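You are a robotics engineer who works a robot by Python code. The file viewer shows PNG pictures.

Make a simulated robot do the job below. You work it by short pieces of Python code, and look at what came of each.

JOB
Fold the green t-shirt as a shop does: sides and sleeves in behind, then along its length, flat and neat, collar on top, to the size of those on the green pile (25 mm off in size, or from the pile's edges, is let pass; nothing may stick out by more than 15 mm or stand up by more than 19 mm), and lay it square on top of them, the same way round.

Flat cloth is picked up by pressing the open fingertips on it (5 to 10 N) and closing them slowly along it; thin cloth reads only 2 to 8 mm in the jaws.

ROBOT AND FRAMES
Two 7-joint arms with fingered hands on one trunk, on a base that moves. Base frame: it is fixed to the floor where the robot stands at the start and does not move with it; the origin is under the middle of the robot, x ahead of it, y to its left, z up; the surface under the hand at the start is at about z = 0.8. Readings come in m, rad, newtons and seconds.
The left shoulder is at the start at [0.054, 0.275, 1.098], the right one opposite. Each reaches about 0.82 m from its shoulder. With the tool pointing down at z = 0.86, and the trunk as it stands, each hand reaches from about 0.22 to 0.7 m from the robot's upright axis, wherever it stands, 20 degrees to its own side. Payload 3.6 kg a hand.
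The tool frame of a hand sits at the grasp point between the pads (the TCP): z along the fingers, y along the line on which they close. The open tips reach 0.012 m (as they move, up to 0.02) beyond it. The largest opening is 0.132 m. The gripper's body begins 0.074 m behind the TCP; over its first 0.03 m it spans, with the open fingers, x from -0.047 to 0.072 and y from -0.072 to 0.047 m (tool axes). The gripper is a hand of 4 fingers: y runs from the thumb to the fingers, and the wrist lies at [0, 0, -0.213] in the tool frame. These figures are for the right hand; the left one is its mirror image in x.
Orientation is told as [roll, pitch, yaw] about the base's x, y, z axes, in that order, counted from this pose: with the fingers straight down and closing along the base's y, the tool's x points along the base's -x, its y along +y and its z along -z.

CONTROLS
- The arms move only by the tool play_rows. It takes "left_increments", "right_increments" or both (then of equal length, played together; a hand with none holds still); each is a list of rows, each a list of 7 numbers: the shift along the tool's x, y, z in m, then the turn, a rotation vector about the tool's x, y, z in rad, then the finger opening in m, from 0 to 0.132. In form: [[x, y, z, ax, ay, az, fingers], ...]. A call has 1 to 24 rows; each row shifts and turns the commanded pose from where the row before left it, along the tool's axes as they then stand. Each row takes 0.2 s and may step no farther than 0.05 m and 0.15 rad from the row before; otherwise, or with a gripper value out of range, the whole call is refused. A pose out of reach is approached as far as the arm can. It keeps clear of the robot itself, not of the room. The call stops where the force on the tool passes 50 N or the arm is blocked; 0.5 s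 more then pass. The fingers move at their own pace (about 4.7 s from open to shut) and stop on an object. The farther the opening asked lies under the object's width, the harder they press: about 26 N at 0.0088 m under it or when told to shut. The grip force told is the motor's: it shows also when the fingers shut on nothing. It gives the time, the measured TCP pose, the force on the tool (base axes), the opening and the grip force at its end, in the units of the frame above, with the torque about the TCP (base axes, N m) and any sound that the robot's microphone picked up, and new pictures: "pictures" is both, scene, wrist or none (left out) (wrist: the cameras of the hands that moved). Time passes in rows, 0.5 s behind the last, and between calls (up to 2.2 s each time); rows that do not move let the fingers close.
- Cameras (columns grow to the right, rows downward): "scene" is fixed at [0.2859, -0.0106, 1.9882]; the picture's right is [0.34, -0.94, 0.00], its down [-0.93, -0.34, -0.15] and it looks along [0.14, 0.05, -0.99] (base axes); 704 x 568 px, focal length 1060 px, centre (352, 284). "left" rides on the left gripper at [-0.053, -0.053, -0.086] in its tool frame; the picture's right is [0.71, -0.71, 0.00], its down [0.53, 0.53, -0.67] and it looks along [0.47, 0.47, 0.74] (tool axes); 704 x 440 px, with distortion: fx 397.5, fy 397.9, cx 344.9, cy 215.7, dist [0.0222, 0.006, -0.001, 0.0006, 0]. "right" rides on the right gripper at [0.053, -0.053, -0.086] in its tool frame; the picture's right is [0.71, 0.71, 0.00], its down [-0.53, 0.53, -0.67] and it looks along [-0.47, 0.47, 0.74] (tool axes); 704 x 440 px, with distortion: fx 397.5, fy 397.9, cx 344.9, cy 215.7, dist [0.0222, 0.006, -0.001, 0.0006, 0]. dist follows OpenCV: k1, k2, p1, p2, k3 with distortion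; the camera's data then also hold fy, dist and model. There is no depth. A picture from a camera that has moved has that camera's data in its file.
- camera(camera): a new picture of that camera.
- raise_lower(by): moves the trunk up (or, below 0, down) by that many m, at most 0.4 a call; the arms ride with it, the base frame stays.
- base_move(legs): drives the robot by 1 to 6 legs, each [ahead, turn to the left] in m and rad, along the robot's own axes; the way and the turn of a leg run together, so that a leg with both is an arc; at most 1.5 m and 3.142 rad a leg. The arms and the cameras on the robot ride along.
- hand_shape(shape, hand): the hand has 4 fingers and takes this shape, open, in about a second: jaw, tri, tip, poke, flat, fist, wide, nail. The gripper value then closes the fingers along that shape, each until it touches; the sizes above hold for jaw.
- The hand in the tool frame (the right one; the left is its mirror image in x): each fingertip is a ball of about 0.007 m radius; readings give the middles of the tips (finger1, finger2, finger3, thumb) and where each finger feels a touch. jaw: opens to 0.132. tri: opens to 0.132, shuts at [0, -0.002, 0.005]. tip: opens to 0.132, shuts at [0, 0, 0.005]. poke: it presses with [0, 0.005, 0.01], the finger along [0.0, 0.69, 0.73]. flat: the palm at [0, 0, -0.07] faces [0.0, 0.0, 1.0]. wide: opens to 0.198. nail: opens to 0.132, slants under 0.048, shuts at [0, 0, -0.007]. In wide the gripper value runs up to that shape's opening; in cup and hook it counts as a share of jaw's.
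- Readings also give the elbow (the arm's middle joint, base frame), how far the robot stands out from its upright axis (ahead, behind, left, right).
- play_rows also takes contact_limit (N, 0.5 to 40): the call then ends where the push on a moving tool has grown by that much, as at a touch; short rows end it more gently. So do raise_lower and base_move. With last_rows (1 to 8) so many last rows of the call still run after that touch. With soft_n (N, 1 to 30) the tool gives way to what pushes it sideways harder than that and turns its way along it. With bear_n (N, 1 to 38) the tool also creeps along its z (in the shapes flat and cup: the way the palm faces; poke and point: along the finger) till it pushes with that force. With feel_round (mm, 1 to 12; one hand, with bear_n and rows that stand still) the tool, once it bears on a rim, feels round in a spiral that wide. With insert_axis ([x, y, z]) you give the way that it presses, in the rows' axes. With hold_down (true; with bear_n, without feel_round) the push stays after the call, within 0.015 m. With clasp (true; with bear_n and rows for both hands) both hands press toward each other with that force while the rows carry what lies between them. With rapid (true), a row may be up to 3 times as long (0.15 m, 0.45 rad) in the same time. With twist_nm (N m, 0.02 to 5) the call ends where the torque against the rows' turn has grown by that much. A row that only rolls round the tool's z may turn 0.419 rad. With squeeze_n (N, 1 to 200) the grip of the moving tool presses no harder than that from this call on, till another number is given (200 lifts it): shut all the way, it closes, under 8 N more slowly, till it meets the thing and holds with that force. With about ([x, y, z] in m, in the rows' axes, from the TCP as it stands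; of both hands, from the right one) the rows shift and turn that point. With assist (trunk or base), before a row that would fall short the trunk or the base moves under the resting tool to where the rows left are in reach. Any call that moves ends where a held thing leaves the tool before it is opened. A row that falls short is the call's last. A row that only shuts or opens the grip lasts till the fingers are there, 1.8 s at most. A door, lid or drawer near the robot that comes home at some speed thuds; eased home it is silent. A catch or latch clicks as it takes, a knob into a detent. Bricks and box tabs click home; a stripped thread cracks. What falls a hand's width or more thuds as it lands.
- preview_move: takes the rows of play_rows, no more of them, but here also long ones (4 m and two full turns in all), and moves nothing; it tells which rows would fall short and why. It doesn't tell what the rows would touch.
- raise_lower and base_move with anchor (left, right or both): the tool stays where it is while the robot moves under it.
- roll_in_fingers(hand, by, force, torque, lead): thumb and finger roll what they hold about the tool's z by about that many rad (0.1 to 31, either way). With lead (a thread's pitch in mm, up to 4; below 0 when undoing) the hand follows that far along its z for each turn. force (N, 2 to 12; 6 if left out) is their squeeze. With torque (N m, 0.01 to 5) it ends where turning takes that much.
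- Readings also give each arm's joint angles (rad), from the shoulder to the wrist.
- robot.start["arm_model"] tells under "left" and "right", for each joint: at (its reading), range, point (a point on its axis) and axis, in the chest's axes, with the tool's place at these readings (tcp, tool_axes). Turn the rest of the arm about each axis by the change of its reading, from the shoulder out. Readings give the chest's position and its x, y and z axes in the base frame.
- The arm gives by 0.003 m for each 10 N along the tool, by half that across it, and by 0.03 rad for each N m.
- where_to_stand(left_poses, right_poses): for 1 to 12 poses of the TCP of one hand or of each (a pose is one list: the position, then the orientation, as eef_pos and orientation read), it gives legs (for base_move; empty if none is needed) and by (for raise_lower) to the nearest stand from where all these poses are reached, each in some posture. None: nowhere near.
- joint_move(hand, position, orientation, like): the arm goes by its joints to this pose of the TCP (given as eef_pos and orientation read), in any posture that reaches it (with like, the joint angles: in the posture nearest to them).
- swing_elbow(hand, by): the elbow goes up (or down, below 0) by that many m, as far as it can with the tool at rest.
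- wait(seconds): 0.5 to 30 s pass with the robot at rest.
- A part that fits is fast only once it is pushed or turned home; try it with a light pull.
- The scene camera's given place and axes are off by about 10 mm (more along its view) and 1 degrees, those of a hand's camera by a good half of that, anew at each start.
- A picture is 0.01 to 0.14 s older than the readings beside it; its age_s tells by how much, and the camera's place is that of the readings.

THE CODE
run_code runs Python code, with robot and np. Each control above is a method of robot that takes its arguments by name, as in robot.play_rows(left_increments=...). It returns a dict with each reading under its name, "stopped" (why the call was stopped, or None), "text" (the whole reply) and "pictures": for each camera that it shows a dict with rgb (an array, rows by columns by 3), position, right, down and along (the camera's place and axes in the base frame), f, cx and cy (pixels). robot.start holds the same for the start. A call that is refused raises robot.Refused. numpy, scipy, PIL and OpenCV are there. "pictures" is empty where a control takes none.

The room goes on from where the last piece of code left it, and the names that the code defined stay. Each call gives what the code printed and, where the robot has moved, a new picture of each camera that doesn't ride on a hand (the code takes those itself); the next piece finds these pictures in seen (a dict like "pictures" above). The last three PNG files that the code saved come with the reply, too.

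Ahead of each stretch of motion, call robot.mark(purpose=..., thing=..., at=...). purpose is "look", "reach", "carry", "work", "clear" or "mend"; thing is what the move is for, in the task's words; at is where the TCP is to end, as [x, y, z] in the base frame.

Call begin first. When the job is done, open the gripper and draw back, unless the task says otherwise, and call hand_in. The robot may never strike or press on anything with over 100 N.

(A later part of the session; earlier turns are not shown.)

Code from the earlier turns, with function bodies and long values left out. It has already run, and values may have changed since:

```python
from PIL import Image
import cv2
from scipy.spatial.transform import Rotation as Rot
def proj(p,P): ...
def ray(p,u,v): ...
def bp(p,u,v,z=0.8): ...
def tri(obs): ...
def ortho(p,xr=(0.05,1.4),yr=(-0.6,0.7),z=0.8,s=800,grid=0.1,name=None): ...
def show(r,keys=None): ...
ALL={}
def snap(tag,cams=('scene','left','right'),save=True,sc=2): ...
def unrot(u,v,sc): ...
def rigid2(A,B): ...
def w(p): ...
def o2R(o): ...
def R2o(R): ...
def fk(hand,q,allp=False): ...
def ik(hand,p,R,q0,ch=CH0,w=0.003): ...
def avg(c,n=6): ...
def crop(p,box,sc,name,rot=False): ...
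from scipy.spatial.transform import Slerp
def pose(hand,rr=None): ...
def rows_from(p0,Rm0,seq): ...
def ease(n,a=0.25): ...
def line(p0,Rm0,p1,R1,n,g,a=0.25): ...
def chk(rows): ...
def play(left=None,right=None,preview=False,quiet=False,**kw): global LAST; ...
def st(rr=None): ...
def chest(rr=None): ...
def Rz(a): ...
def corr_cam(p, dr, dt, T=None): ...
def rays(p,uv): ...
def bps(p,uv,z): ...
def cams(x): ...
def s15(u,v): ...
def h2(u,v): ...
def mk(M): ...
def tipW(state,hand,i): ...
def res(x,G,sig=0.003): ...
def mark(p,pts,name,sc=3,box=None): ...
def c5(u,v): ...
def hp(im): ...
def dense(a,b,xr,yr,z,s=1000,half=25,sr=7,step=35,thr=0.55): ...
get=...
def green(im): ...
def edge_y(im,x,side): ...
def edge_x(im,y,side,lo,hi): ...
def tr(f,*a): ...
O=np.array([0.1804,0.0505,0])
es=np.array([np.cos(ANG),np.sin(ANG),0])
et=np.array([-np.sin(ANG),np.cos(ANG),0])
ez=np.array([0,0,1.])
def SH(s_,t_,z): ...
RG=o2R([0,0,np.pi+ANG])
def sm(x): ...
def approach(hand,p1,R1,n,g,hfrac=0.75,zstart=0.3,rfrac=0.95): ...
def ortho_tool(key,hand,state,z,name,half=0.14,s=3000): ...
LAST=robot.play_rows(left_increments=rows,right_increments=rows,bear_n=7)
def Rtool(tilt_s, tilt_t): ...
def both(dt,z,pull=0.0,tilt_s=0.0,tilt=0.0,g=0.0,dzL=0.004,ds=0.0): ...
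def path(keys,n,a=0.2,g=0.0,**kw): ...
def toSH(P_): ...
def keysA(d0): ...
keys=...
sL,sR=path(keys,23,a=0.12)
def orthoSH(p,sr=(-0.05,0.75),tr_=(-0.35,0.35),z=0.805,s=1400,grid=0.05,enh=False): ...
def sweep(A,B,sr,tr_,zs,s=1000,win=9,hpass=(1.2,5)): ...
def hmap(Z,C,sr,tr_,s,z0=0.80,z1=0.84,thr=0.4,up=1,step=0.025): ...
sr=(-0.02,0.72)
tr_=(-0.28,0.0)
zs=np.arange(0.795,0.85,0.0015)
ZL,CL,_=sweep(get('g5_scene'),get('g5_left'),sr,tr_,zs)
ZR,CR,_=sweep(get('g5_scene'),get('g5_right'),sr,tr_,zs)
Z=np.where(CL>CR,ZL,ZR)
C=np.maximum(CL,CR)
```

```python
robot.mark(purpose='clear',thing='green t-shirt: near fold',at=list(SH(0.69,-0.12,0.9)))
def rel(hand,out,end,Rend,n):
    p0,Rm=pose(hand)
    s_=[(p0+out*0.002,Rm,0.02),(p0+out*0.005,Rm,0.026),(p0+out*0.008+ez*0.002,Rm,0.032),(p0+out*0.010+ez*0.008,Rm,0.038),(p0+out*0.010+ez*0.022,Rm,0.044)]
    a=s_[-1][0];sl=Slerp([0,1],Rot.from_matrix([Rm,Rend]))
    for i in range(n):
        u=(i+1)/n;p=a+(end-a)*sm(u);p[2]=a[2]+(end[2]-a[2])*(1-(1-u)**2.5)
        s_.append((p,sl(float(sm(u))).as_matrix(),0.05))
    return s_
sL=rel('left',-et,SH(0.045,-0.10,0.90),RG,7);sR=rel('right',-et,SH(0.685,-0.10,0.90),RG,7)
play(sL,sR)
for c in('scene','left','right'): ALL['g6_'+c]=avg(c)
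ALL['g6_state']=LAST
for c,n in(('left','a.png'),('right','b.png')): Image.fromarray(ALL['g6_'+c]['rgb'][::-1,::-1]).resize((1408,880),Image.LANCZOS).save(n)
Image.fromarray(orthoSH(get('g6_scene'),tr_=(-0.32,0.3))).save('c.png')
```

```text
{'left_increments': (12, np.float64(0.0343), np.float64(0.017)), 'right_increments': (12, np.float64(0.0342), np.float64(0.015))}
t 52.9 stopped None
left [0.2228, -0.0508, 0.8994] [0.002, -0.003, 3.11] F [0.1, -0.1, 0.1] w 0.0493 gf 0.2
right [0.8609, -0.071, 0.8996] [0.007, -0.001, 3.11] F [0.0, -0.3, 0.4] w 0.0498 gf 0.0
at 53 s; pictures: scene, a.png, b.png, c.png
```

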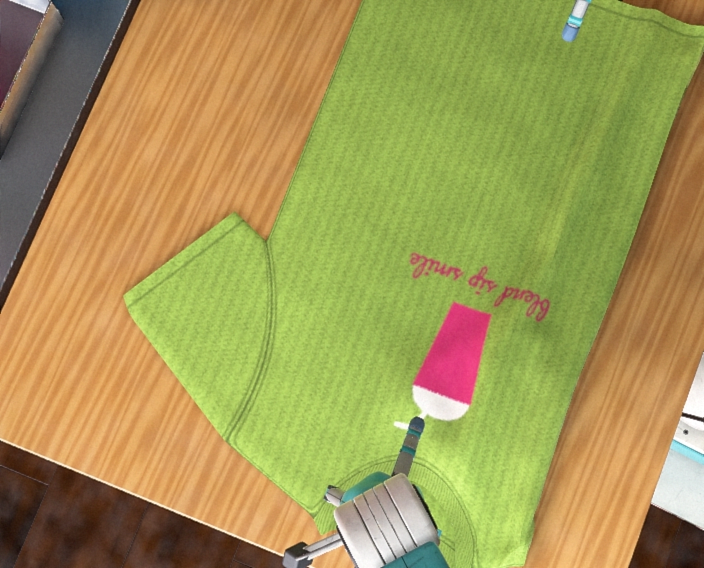

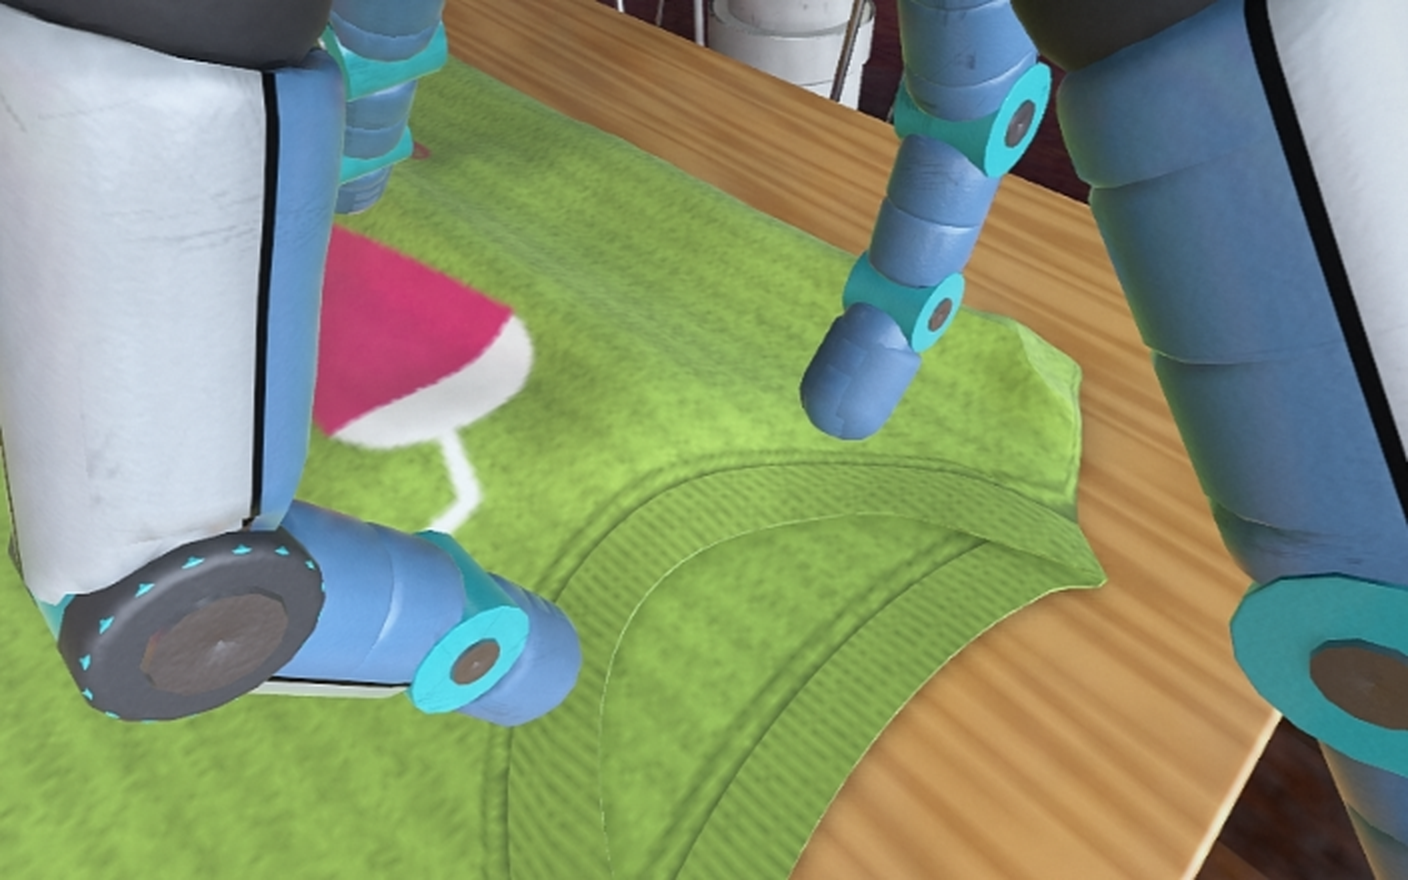

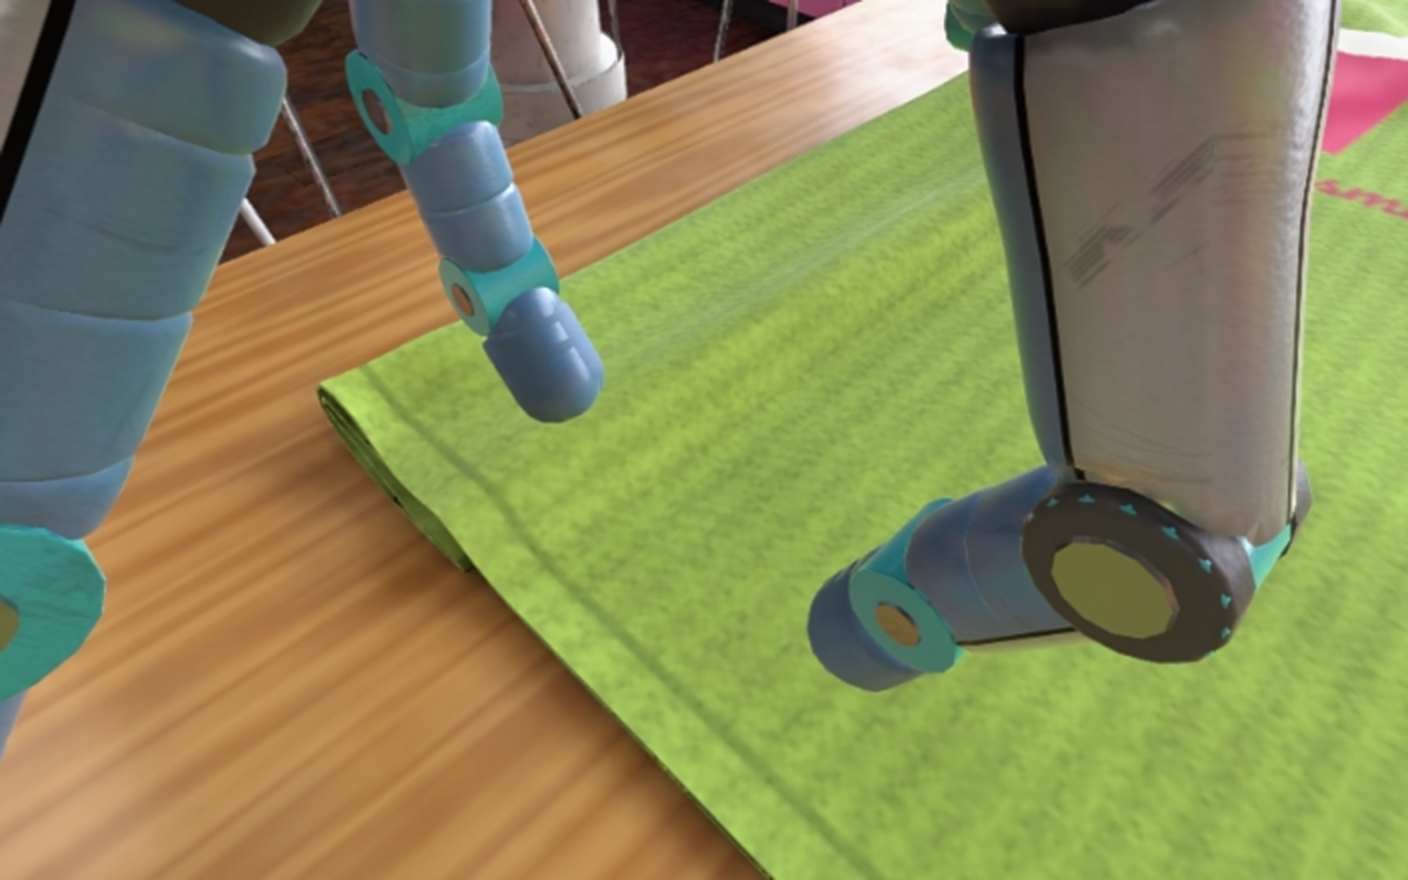

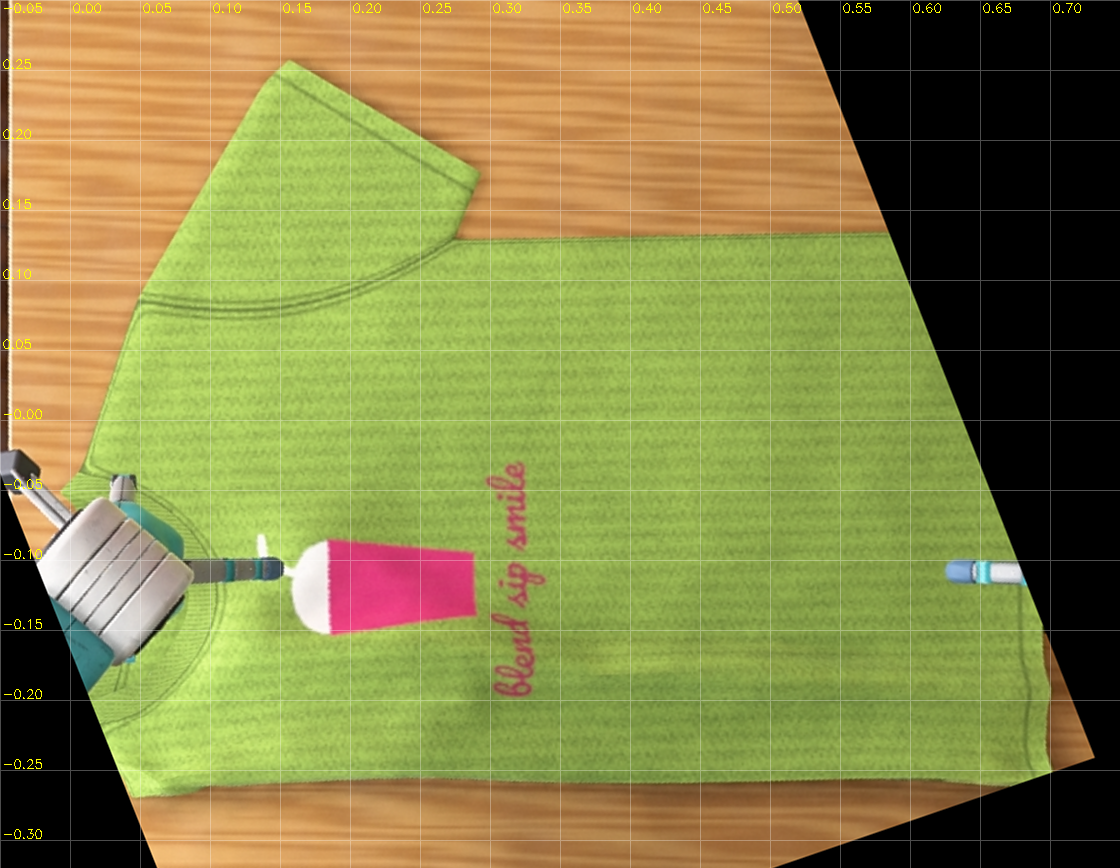

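```python
crop(ALL['g6_right'],(145,175,275,315),8,'a.png',True)
Image.fromarray(np.vstack([orthoSH(get('g6_left'),(-0.03,0.72),(-0.3,-0.02),0.808,1800),orthoSH(get('g6_right'),(-0.03,0.72),(-0.3,-0.02),0.808,1800)])).save('b.png')
sr=(-0.02,0.72);tr_=(-0.28,0.0)
ZL,CL,_=sweep(get('g6_scene'),get('g6_left'),sr,tr_,zs,hpass=(1.5,6));ZR,CR,_=sweep(get('g6_scene'),get('g6_right'),sr,tr_,zs,hpass=(1.5,6))
Z=np.where(CL>CR,ZL,ZR);C=np.maximum(CL,CR)
Image.fromarray(hmap(Z,C,sr,tr_,1000,up=2,thr=0.3)).save('c.png')
```

```text
at 53 s; pictures: a.png, b.png, c.png
```

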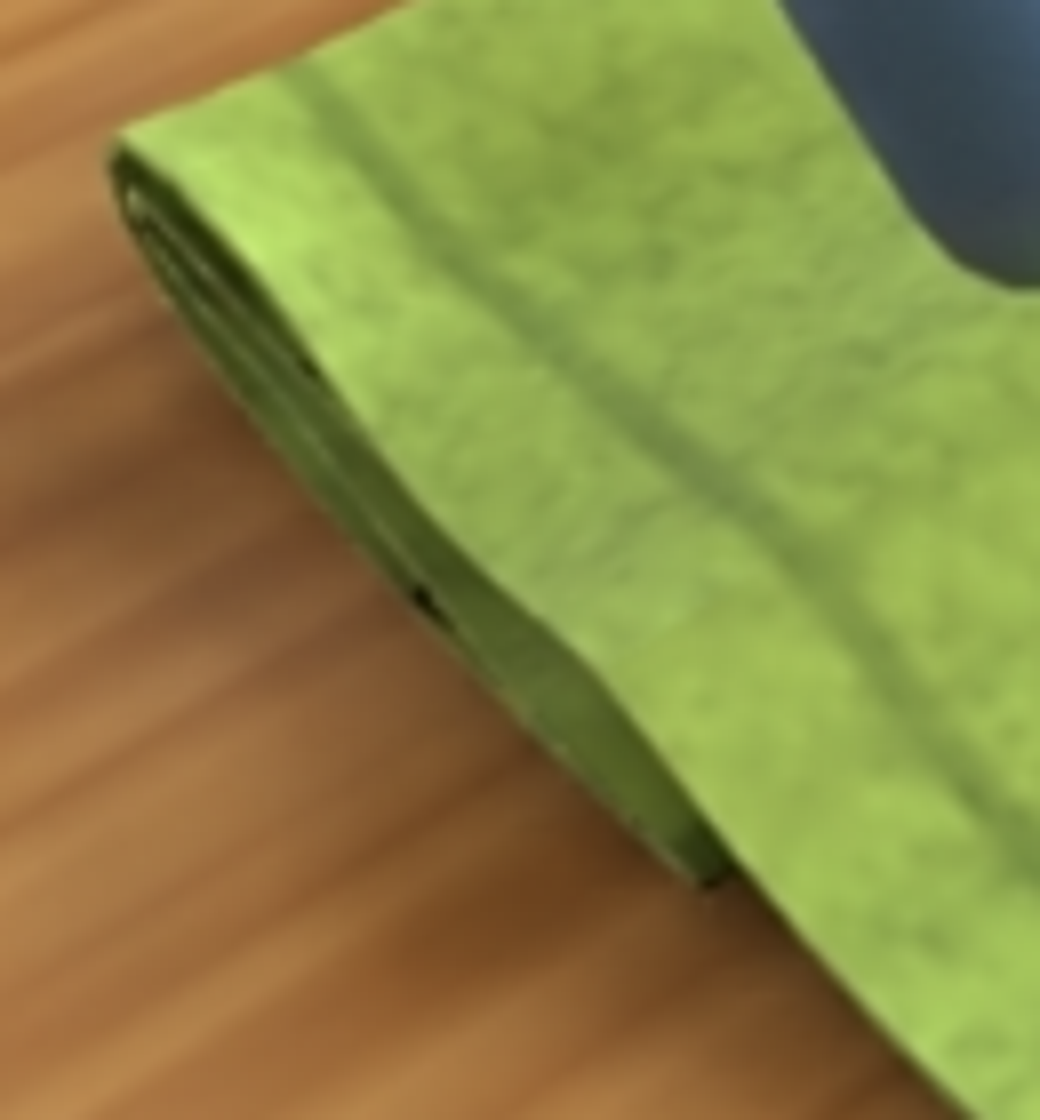

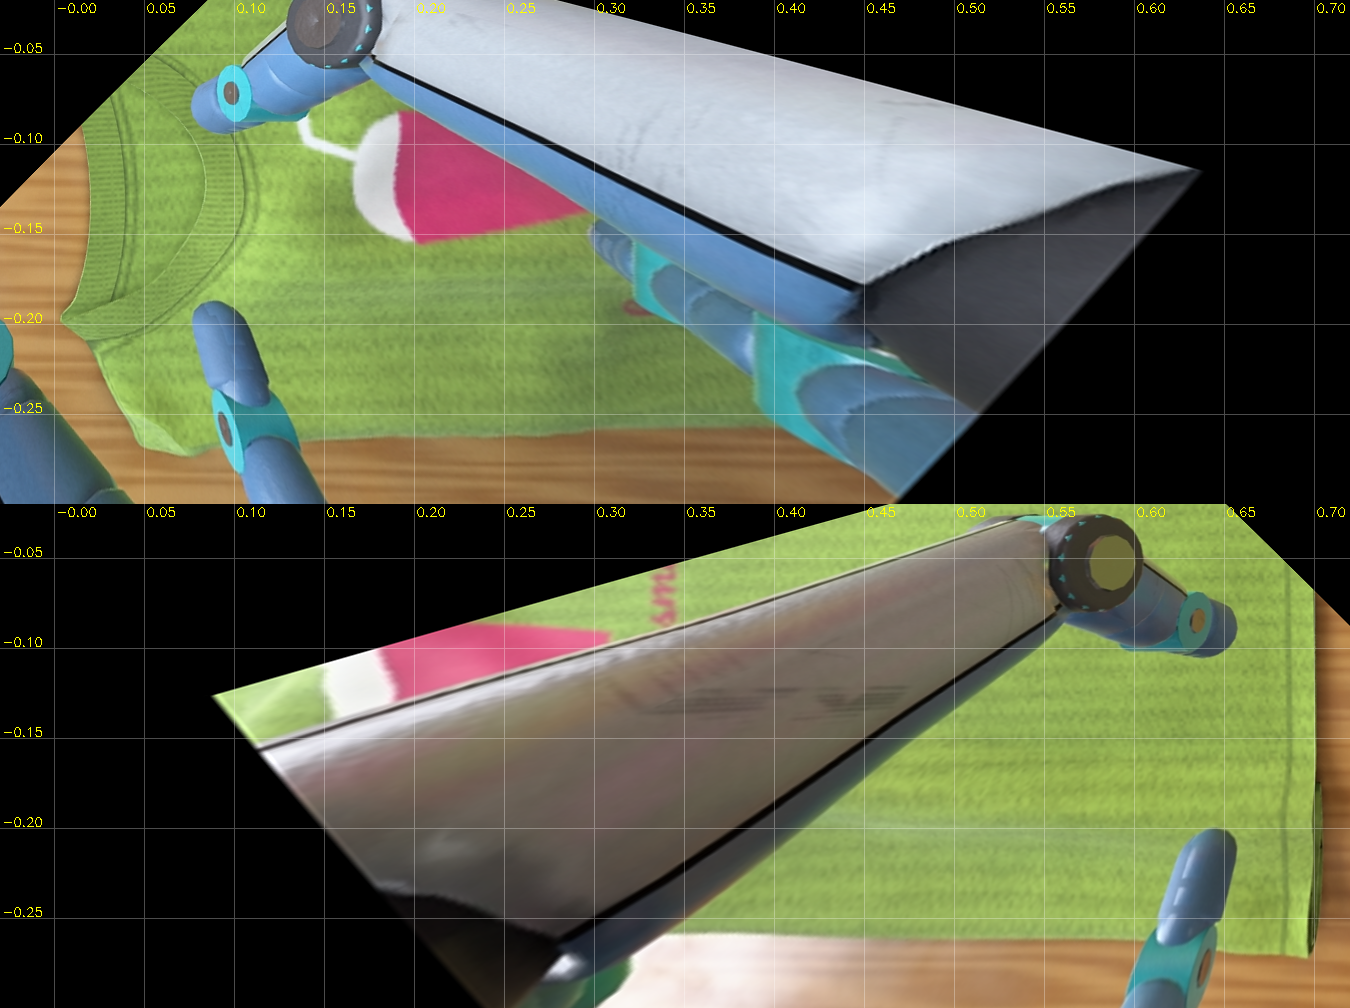

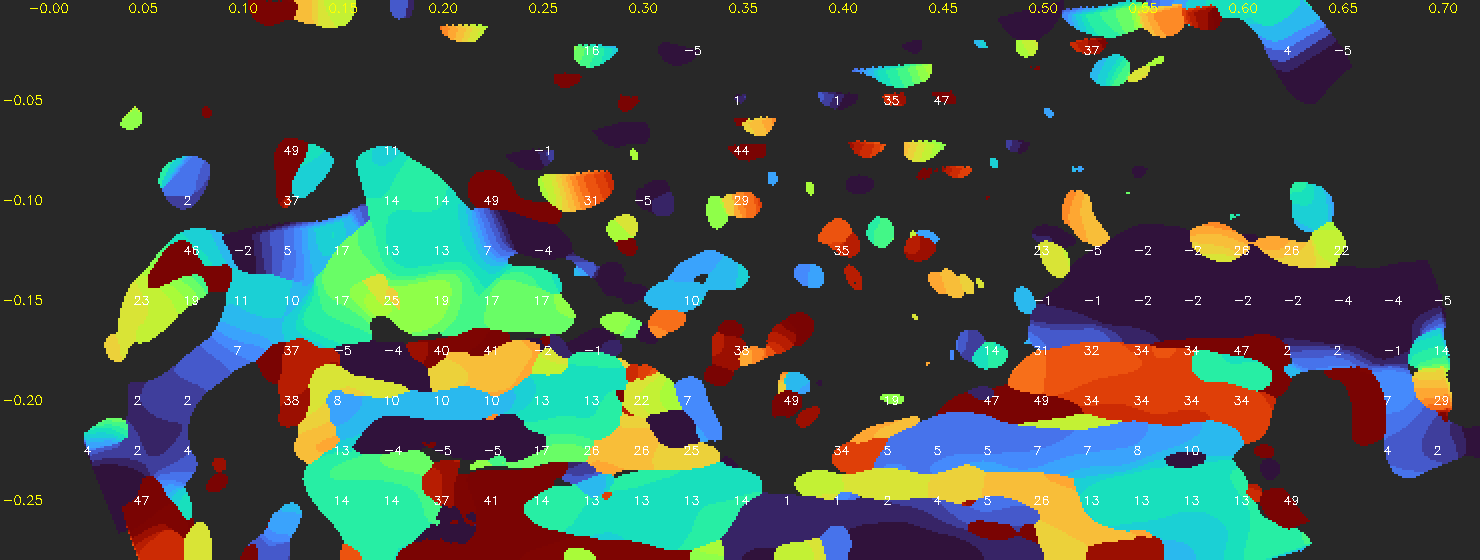

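```python
gL=SH(0.047,0.005,0.836);gR=SH(0.676,0.012,0.832)
robot.mark(purpose='reach',thing='green t-shirt: shoulder and hem on the far fold line',at=list(gR))
sL=approach('left',gL,RG,6,0.05,hfrac=0.9,zstart=0.1);sR=approach('right',gR,RG,6,0.05,hfrac=0.9,zstart=0.1)
play(sL,sR)
for c in('scene','left','right'): ALL['h1_'+c]=avg(c,3)
ALL['h1_state']=LAST
def tipsSH(im,state,sr,tr_,s):
    for hnd in('left','right'):
        for i in range(4):
            T=toSH(tipW(state,hnd,i));cv2.circle(im,(int((T[0]-sr[0])*s),int((tr_[1]-T[1])*s)),int(0.007*s),(255,0,0),2)
    return im
def handviews(tag,z=0.803,half=0.13,s=2600):
    out=[]
    for hnd in('left','right'):
        c=toSH(pose(hnd,ALL[tag+'_state'])[0]);sr=(c[0]-half,c[0]+half);tr_=(c[1]-half,c[1]+half)
        out.append(tipsSH(orthoSH(get(tag+'_'+hnd),sr,tr_,z,s,0.02),ALL[tag+'_state'],sr,tr_,s)[:int(2*half*s)-2,:int(2*half*s)-2])
    return np.hstack(out)
Image.fromarray(handviews('h1')).save('a.png')
Image.fromarray(tipsSH(orthoSH(get('h1_scene'),tr_=(-0.32,0.3)),LAST,(-0.05,0.75),(-0.32,0.3),1400)).save('c.png')
```

```text
{'left_increments': (6, np.float64(0.0327), np.float64(0.001)), 'right_increments': (6, np.float64(0.0347), np.float64(0.001))}
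t 54.6 stopped None
left [0.2273, 0.0538, 0.8367] [0.002, -0.002, 3.112] F [-0.1, -0.2, 0.1] w 0.0493 gf 0.1
right [0.8565, 0.0396, 0.8316] [-0.002, 0.002, 3.11] F [0.0, -0.1, 0.4] w 0.0498 gf 0.0
at 55 s; pictures: scene, a.png, c.png
```

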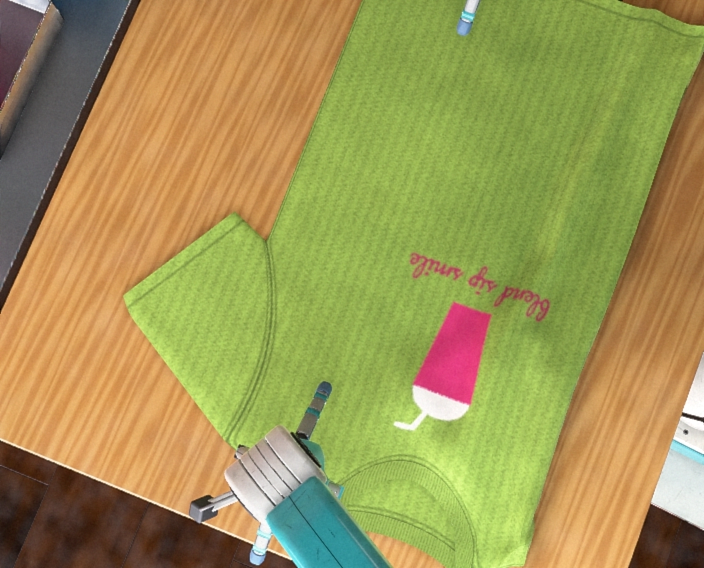

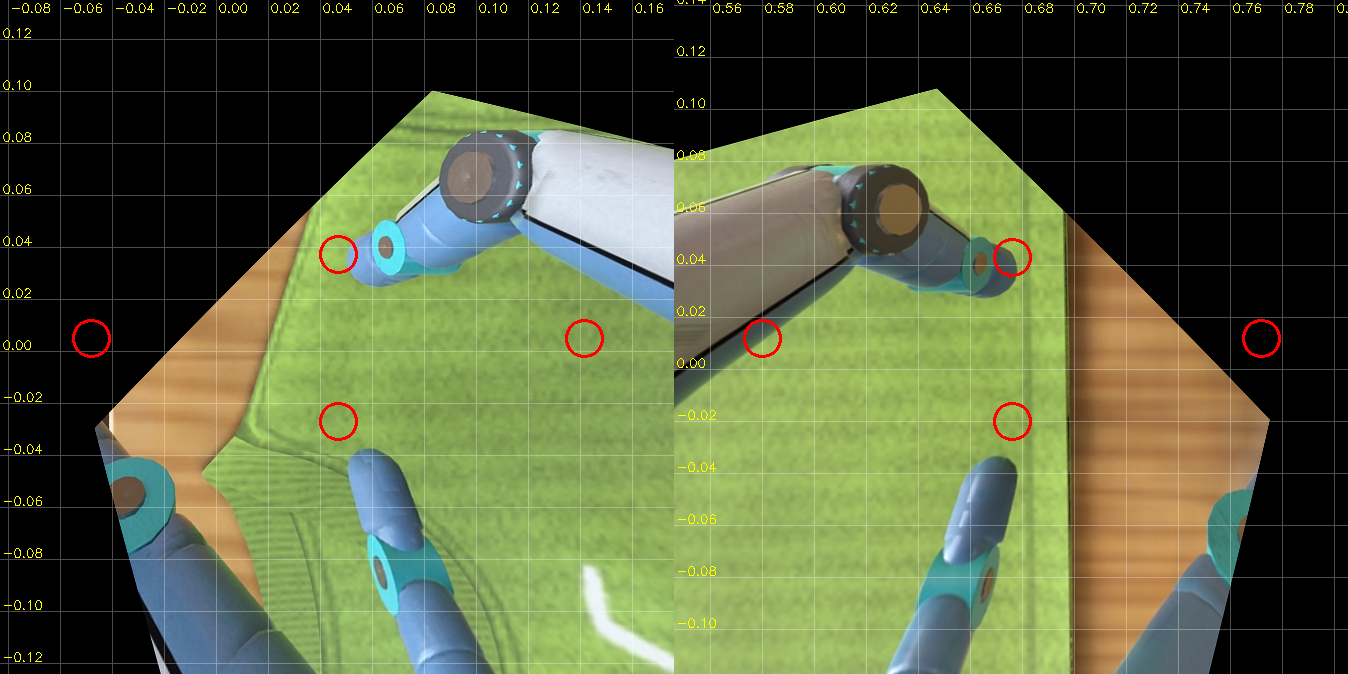

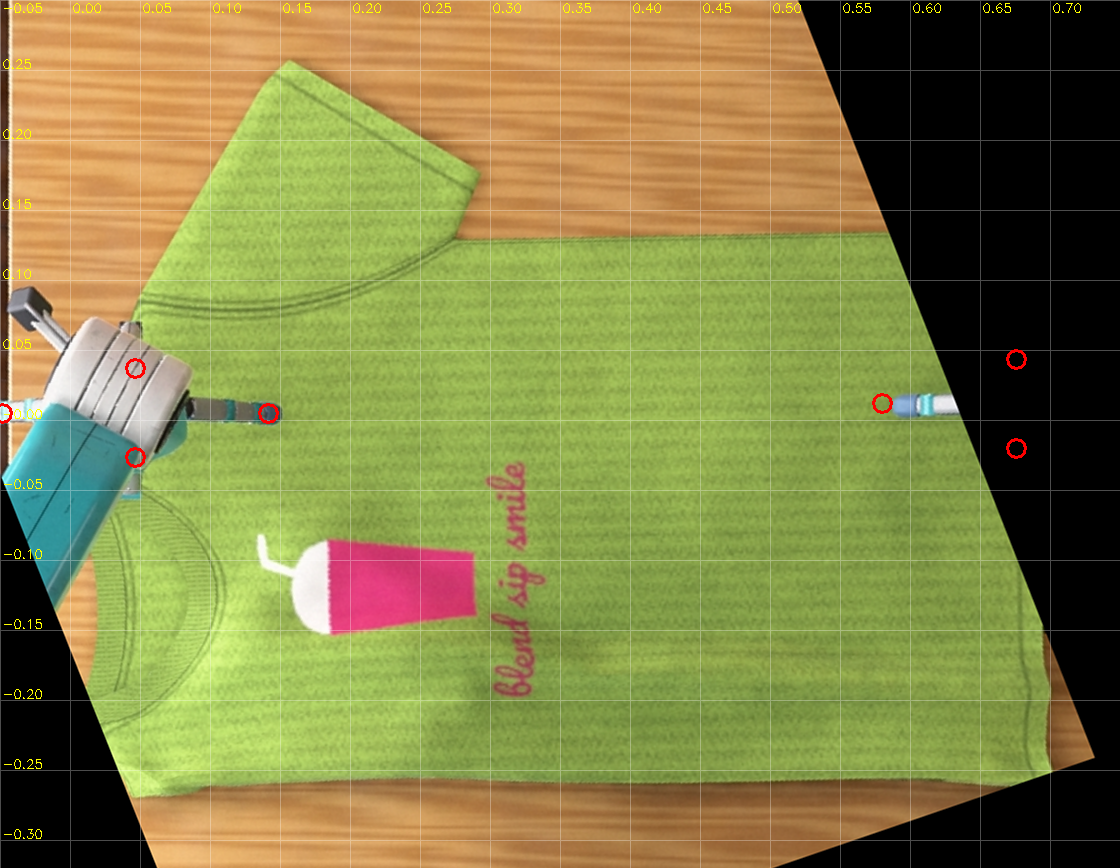

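```python
robot.mark(purpose='reach',thing='green t-shirt: pinch shoulder and hem on the far fold line',at=list(SH(0.675,0.012,0.809)))
tL=SH(0.047,0.0055,0.821);tR=SH(0.675,0.012,0.817)
gs=[0.05]*5+[0.045,0.040,0.035,0.030,0.025,0.020,0.015,0.010,0.005,0.0,0.0]
sL=line(*pose('left'),tL,RG,2,0.05)+[(tL,RG,g) for g in gs]
sR=line(*pose('right'),tR,RG,2,0.05)+[(tR,RG,g) for g in gs]
play(sL,sR,bear_n=7)
P=snap('h2',sc=1.5);ALL['h2_state']=LAST;print(LAST['left_fingertips'],LAST['right_fingertips'])
```

```text
{'left_increments': (18, np.float64(0.0079), np.float64(0.002)), 'right_increments': (18, np.float64(0.0073), np.float64(0.002))}
t 61.4 stopped None
left [0.2283, 0.0551, 0.8134] [-0.007, 0.003, 3.102] F [-0.3, 0.5, 6.6] w 0.0149 gf 25.9
right [0.8556, 0.0405, 0.8078] [-0.007, 0.002, 3.108] F [0.0, 0.2, 6.4] w 0.016 gf 25.7
[[-0.0763, -0.0003, 0.0041], [-0.0003, 0.0058, 0.0001], [0.0792, -0.0004, 0.0014], [-0.0001, -0.0075, 0.0024]] [[0.0763, 0.0, 0.0044], [0.0002, 0.0067, 0.0011], [-0.0851, 0.0004, 0.0], [0.0, -0.0077, 0.0009]]
at 61 s; pictures: scene, h2_scene.png, h2_left.png, h2_right.png
```

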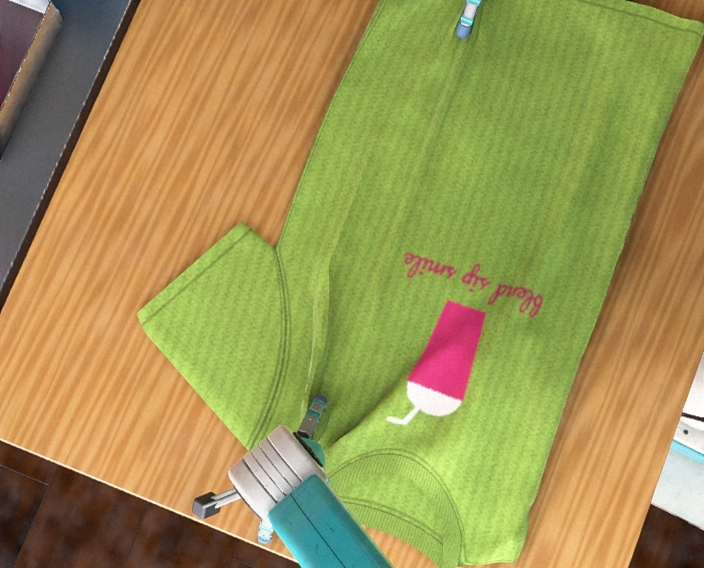

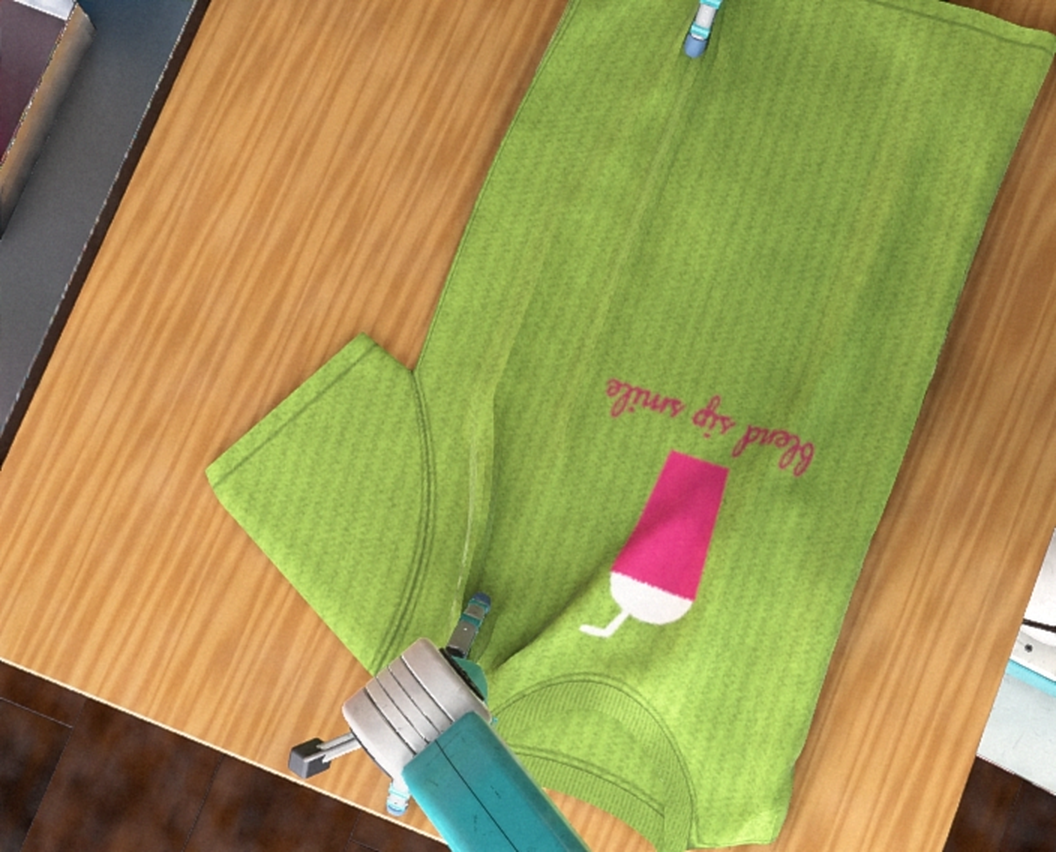

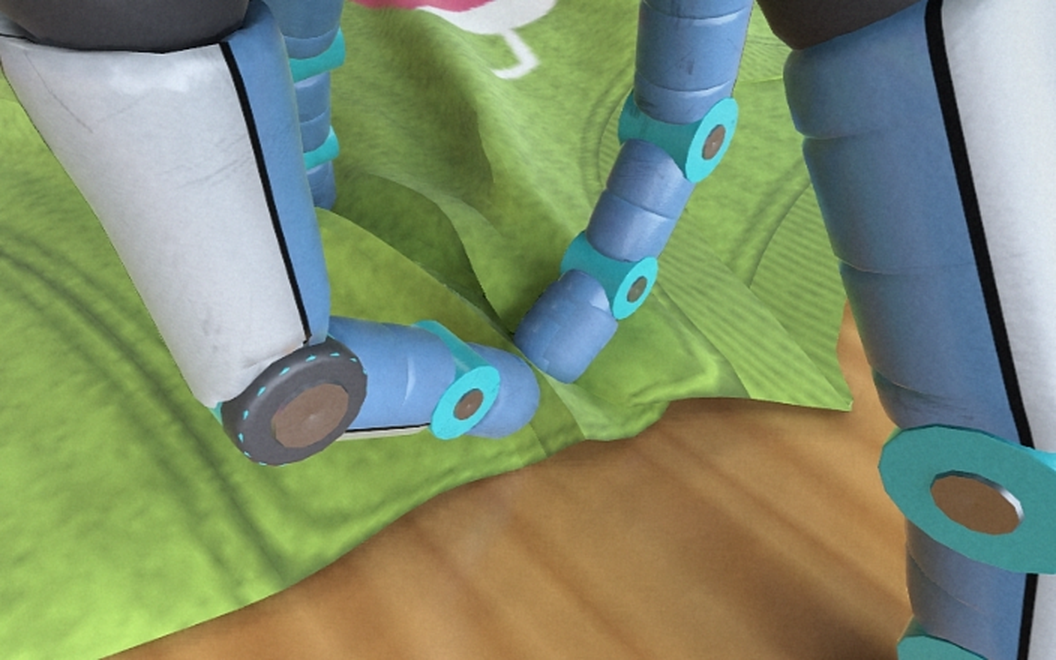

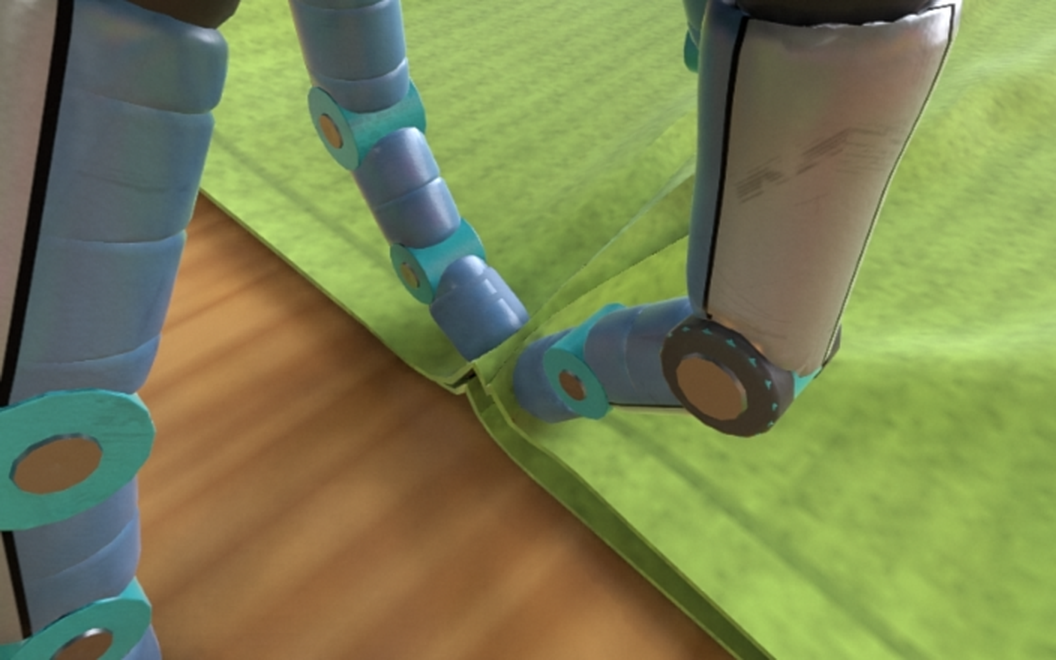

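```python
GL=pose('left')[0].copy();GR=pose('right')[0].copy()
robot.mark(purpose='work',thing='green t-shirt: fold the far side and sleeve in behind',at=list(both(-0.005,0.82)[1][0]))
sL,sR=path([(0,0.808,0,0,0),(-0.008,0.835,0.002,0,0.08),(-0.057,0.90,0.006,0,0.18)],7)
play(sL,sR)
P=snap('h3',sc=1.5);ALL['h3_state']=LAST
```

```text
{'left_increments': (7, np.float64(0.019), np.float64(0.049)), 'right_increments': (7, np.float64(0.019), np.float64(0.049))}
t 63.3 stopped None
left [0.2232, -0.0016, 0.8998] [0.002, 0.175, 3.108] F [0.4, 0.1, -0.4] w 0.0137 gf 26.2
right [0.8568, -0.0167, 0.8965] [0.009, -0.175, 3.105] F [-0.5, 0.0, 0.1] w 0.0158 gf 26.2
at 66 s; pictures: scene, h3_scene.png, h3_left.png, h3_right.png
```

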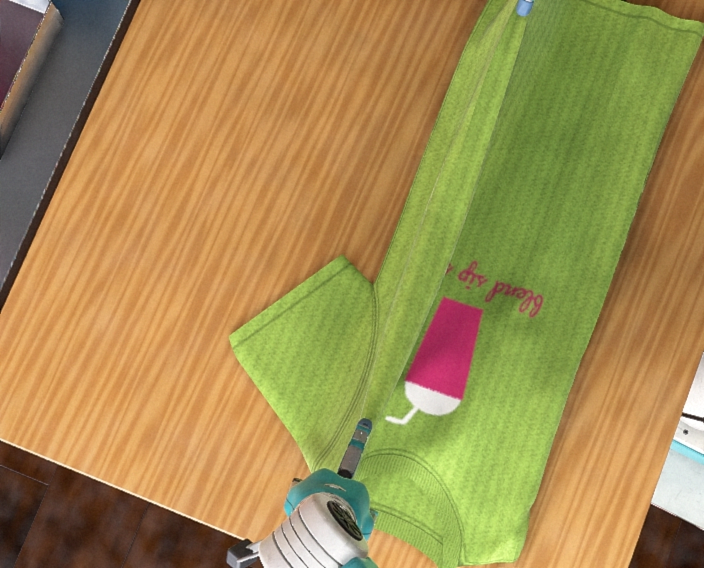

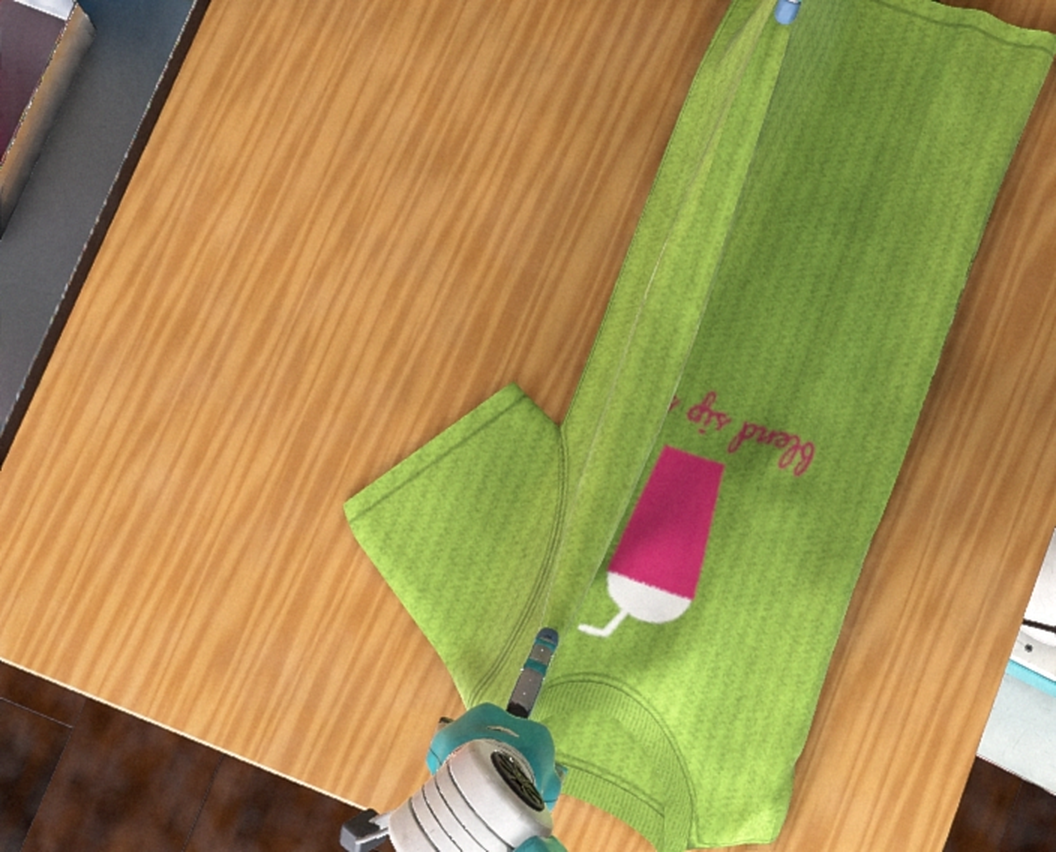

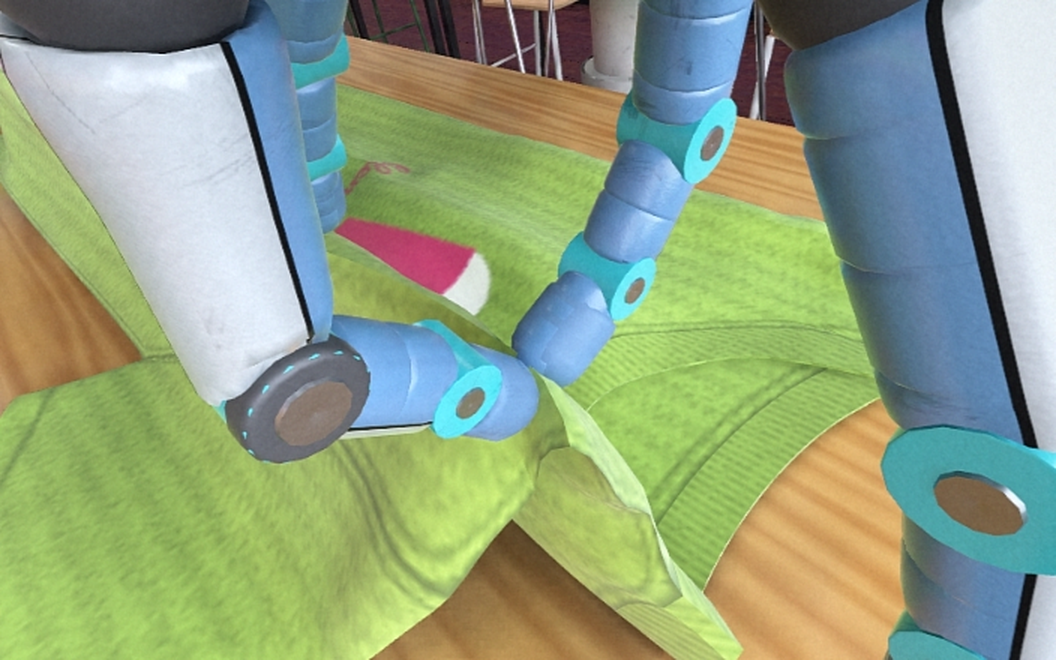

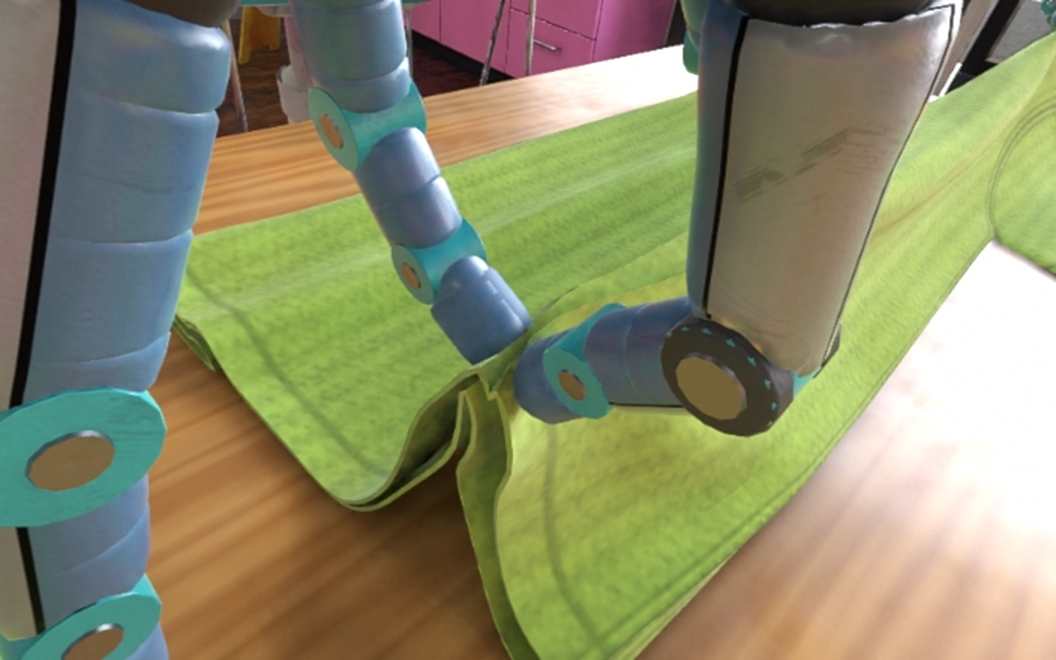

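```python
sL,sR=path([(-0.057,0.90,0.006,0,0.18),(-0.133,0.988,0.012,0,0.2),(-0.2,1.048,0.014,0,0.2),(-0.268,1.072,0.015,0,0.2)],16,a=0.15)
o=play(sL,sR,preview=True)
if 'every row is in reach' in o['text']:
    play(sL+[sL[-1]]*2,sR+[sR[-1]]*2);print(LAST['left_mean force'],LAST['right_mean force'])
    P=snap('h4',sc=1.5);ALL['h4_state']=LAST
```

```text
{'left_increments': (16, np.float64(0.0201), np.float64(0.007)), 'right_increments': (16, np.float64(0.0201), np.float64(0.011))}
every row is in reach
left fingertips at the last pose, as now bent (base frame): [[0.139, -0.211, 1.058], [0.211, -0.218, 1.077], [0.286, -0.216, 1.088], [0.212, -0.206, 1.075]]
right fingertips at the last pose, as now bent (base frame): [[0.929, -0.23, 1.052], [0.855, -0.234, 1.07], [0.773, -0.225, 1.088], [0.855, -0.22, 1.069]]
{'left_increments': (18, np.float64(0.0201), np.float64(0.007)), 'right_increments': (18, np.float64(0.0201), np.float64(0.011))}
t 73.3 stopped None
left [0.2109, -0.2134, 1.0768] [0.004, 0.197, 3.107] F [1.2, -0.1, -0.3] w 0.0137 gf 26.0
right [0.8554, -0.2287, 1.0716] [-0.003, -0.208, 3.112] F [-1.3, 0.0, -0.2] w 0.0158 gf 26.3
[1.28, -0.27, -0.5] [-1.43, -0.07, -0.01]
at 75 s; pictures: scene, h4_scene.png, h4_left.png, h4_right.png
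```

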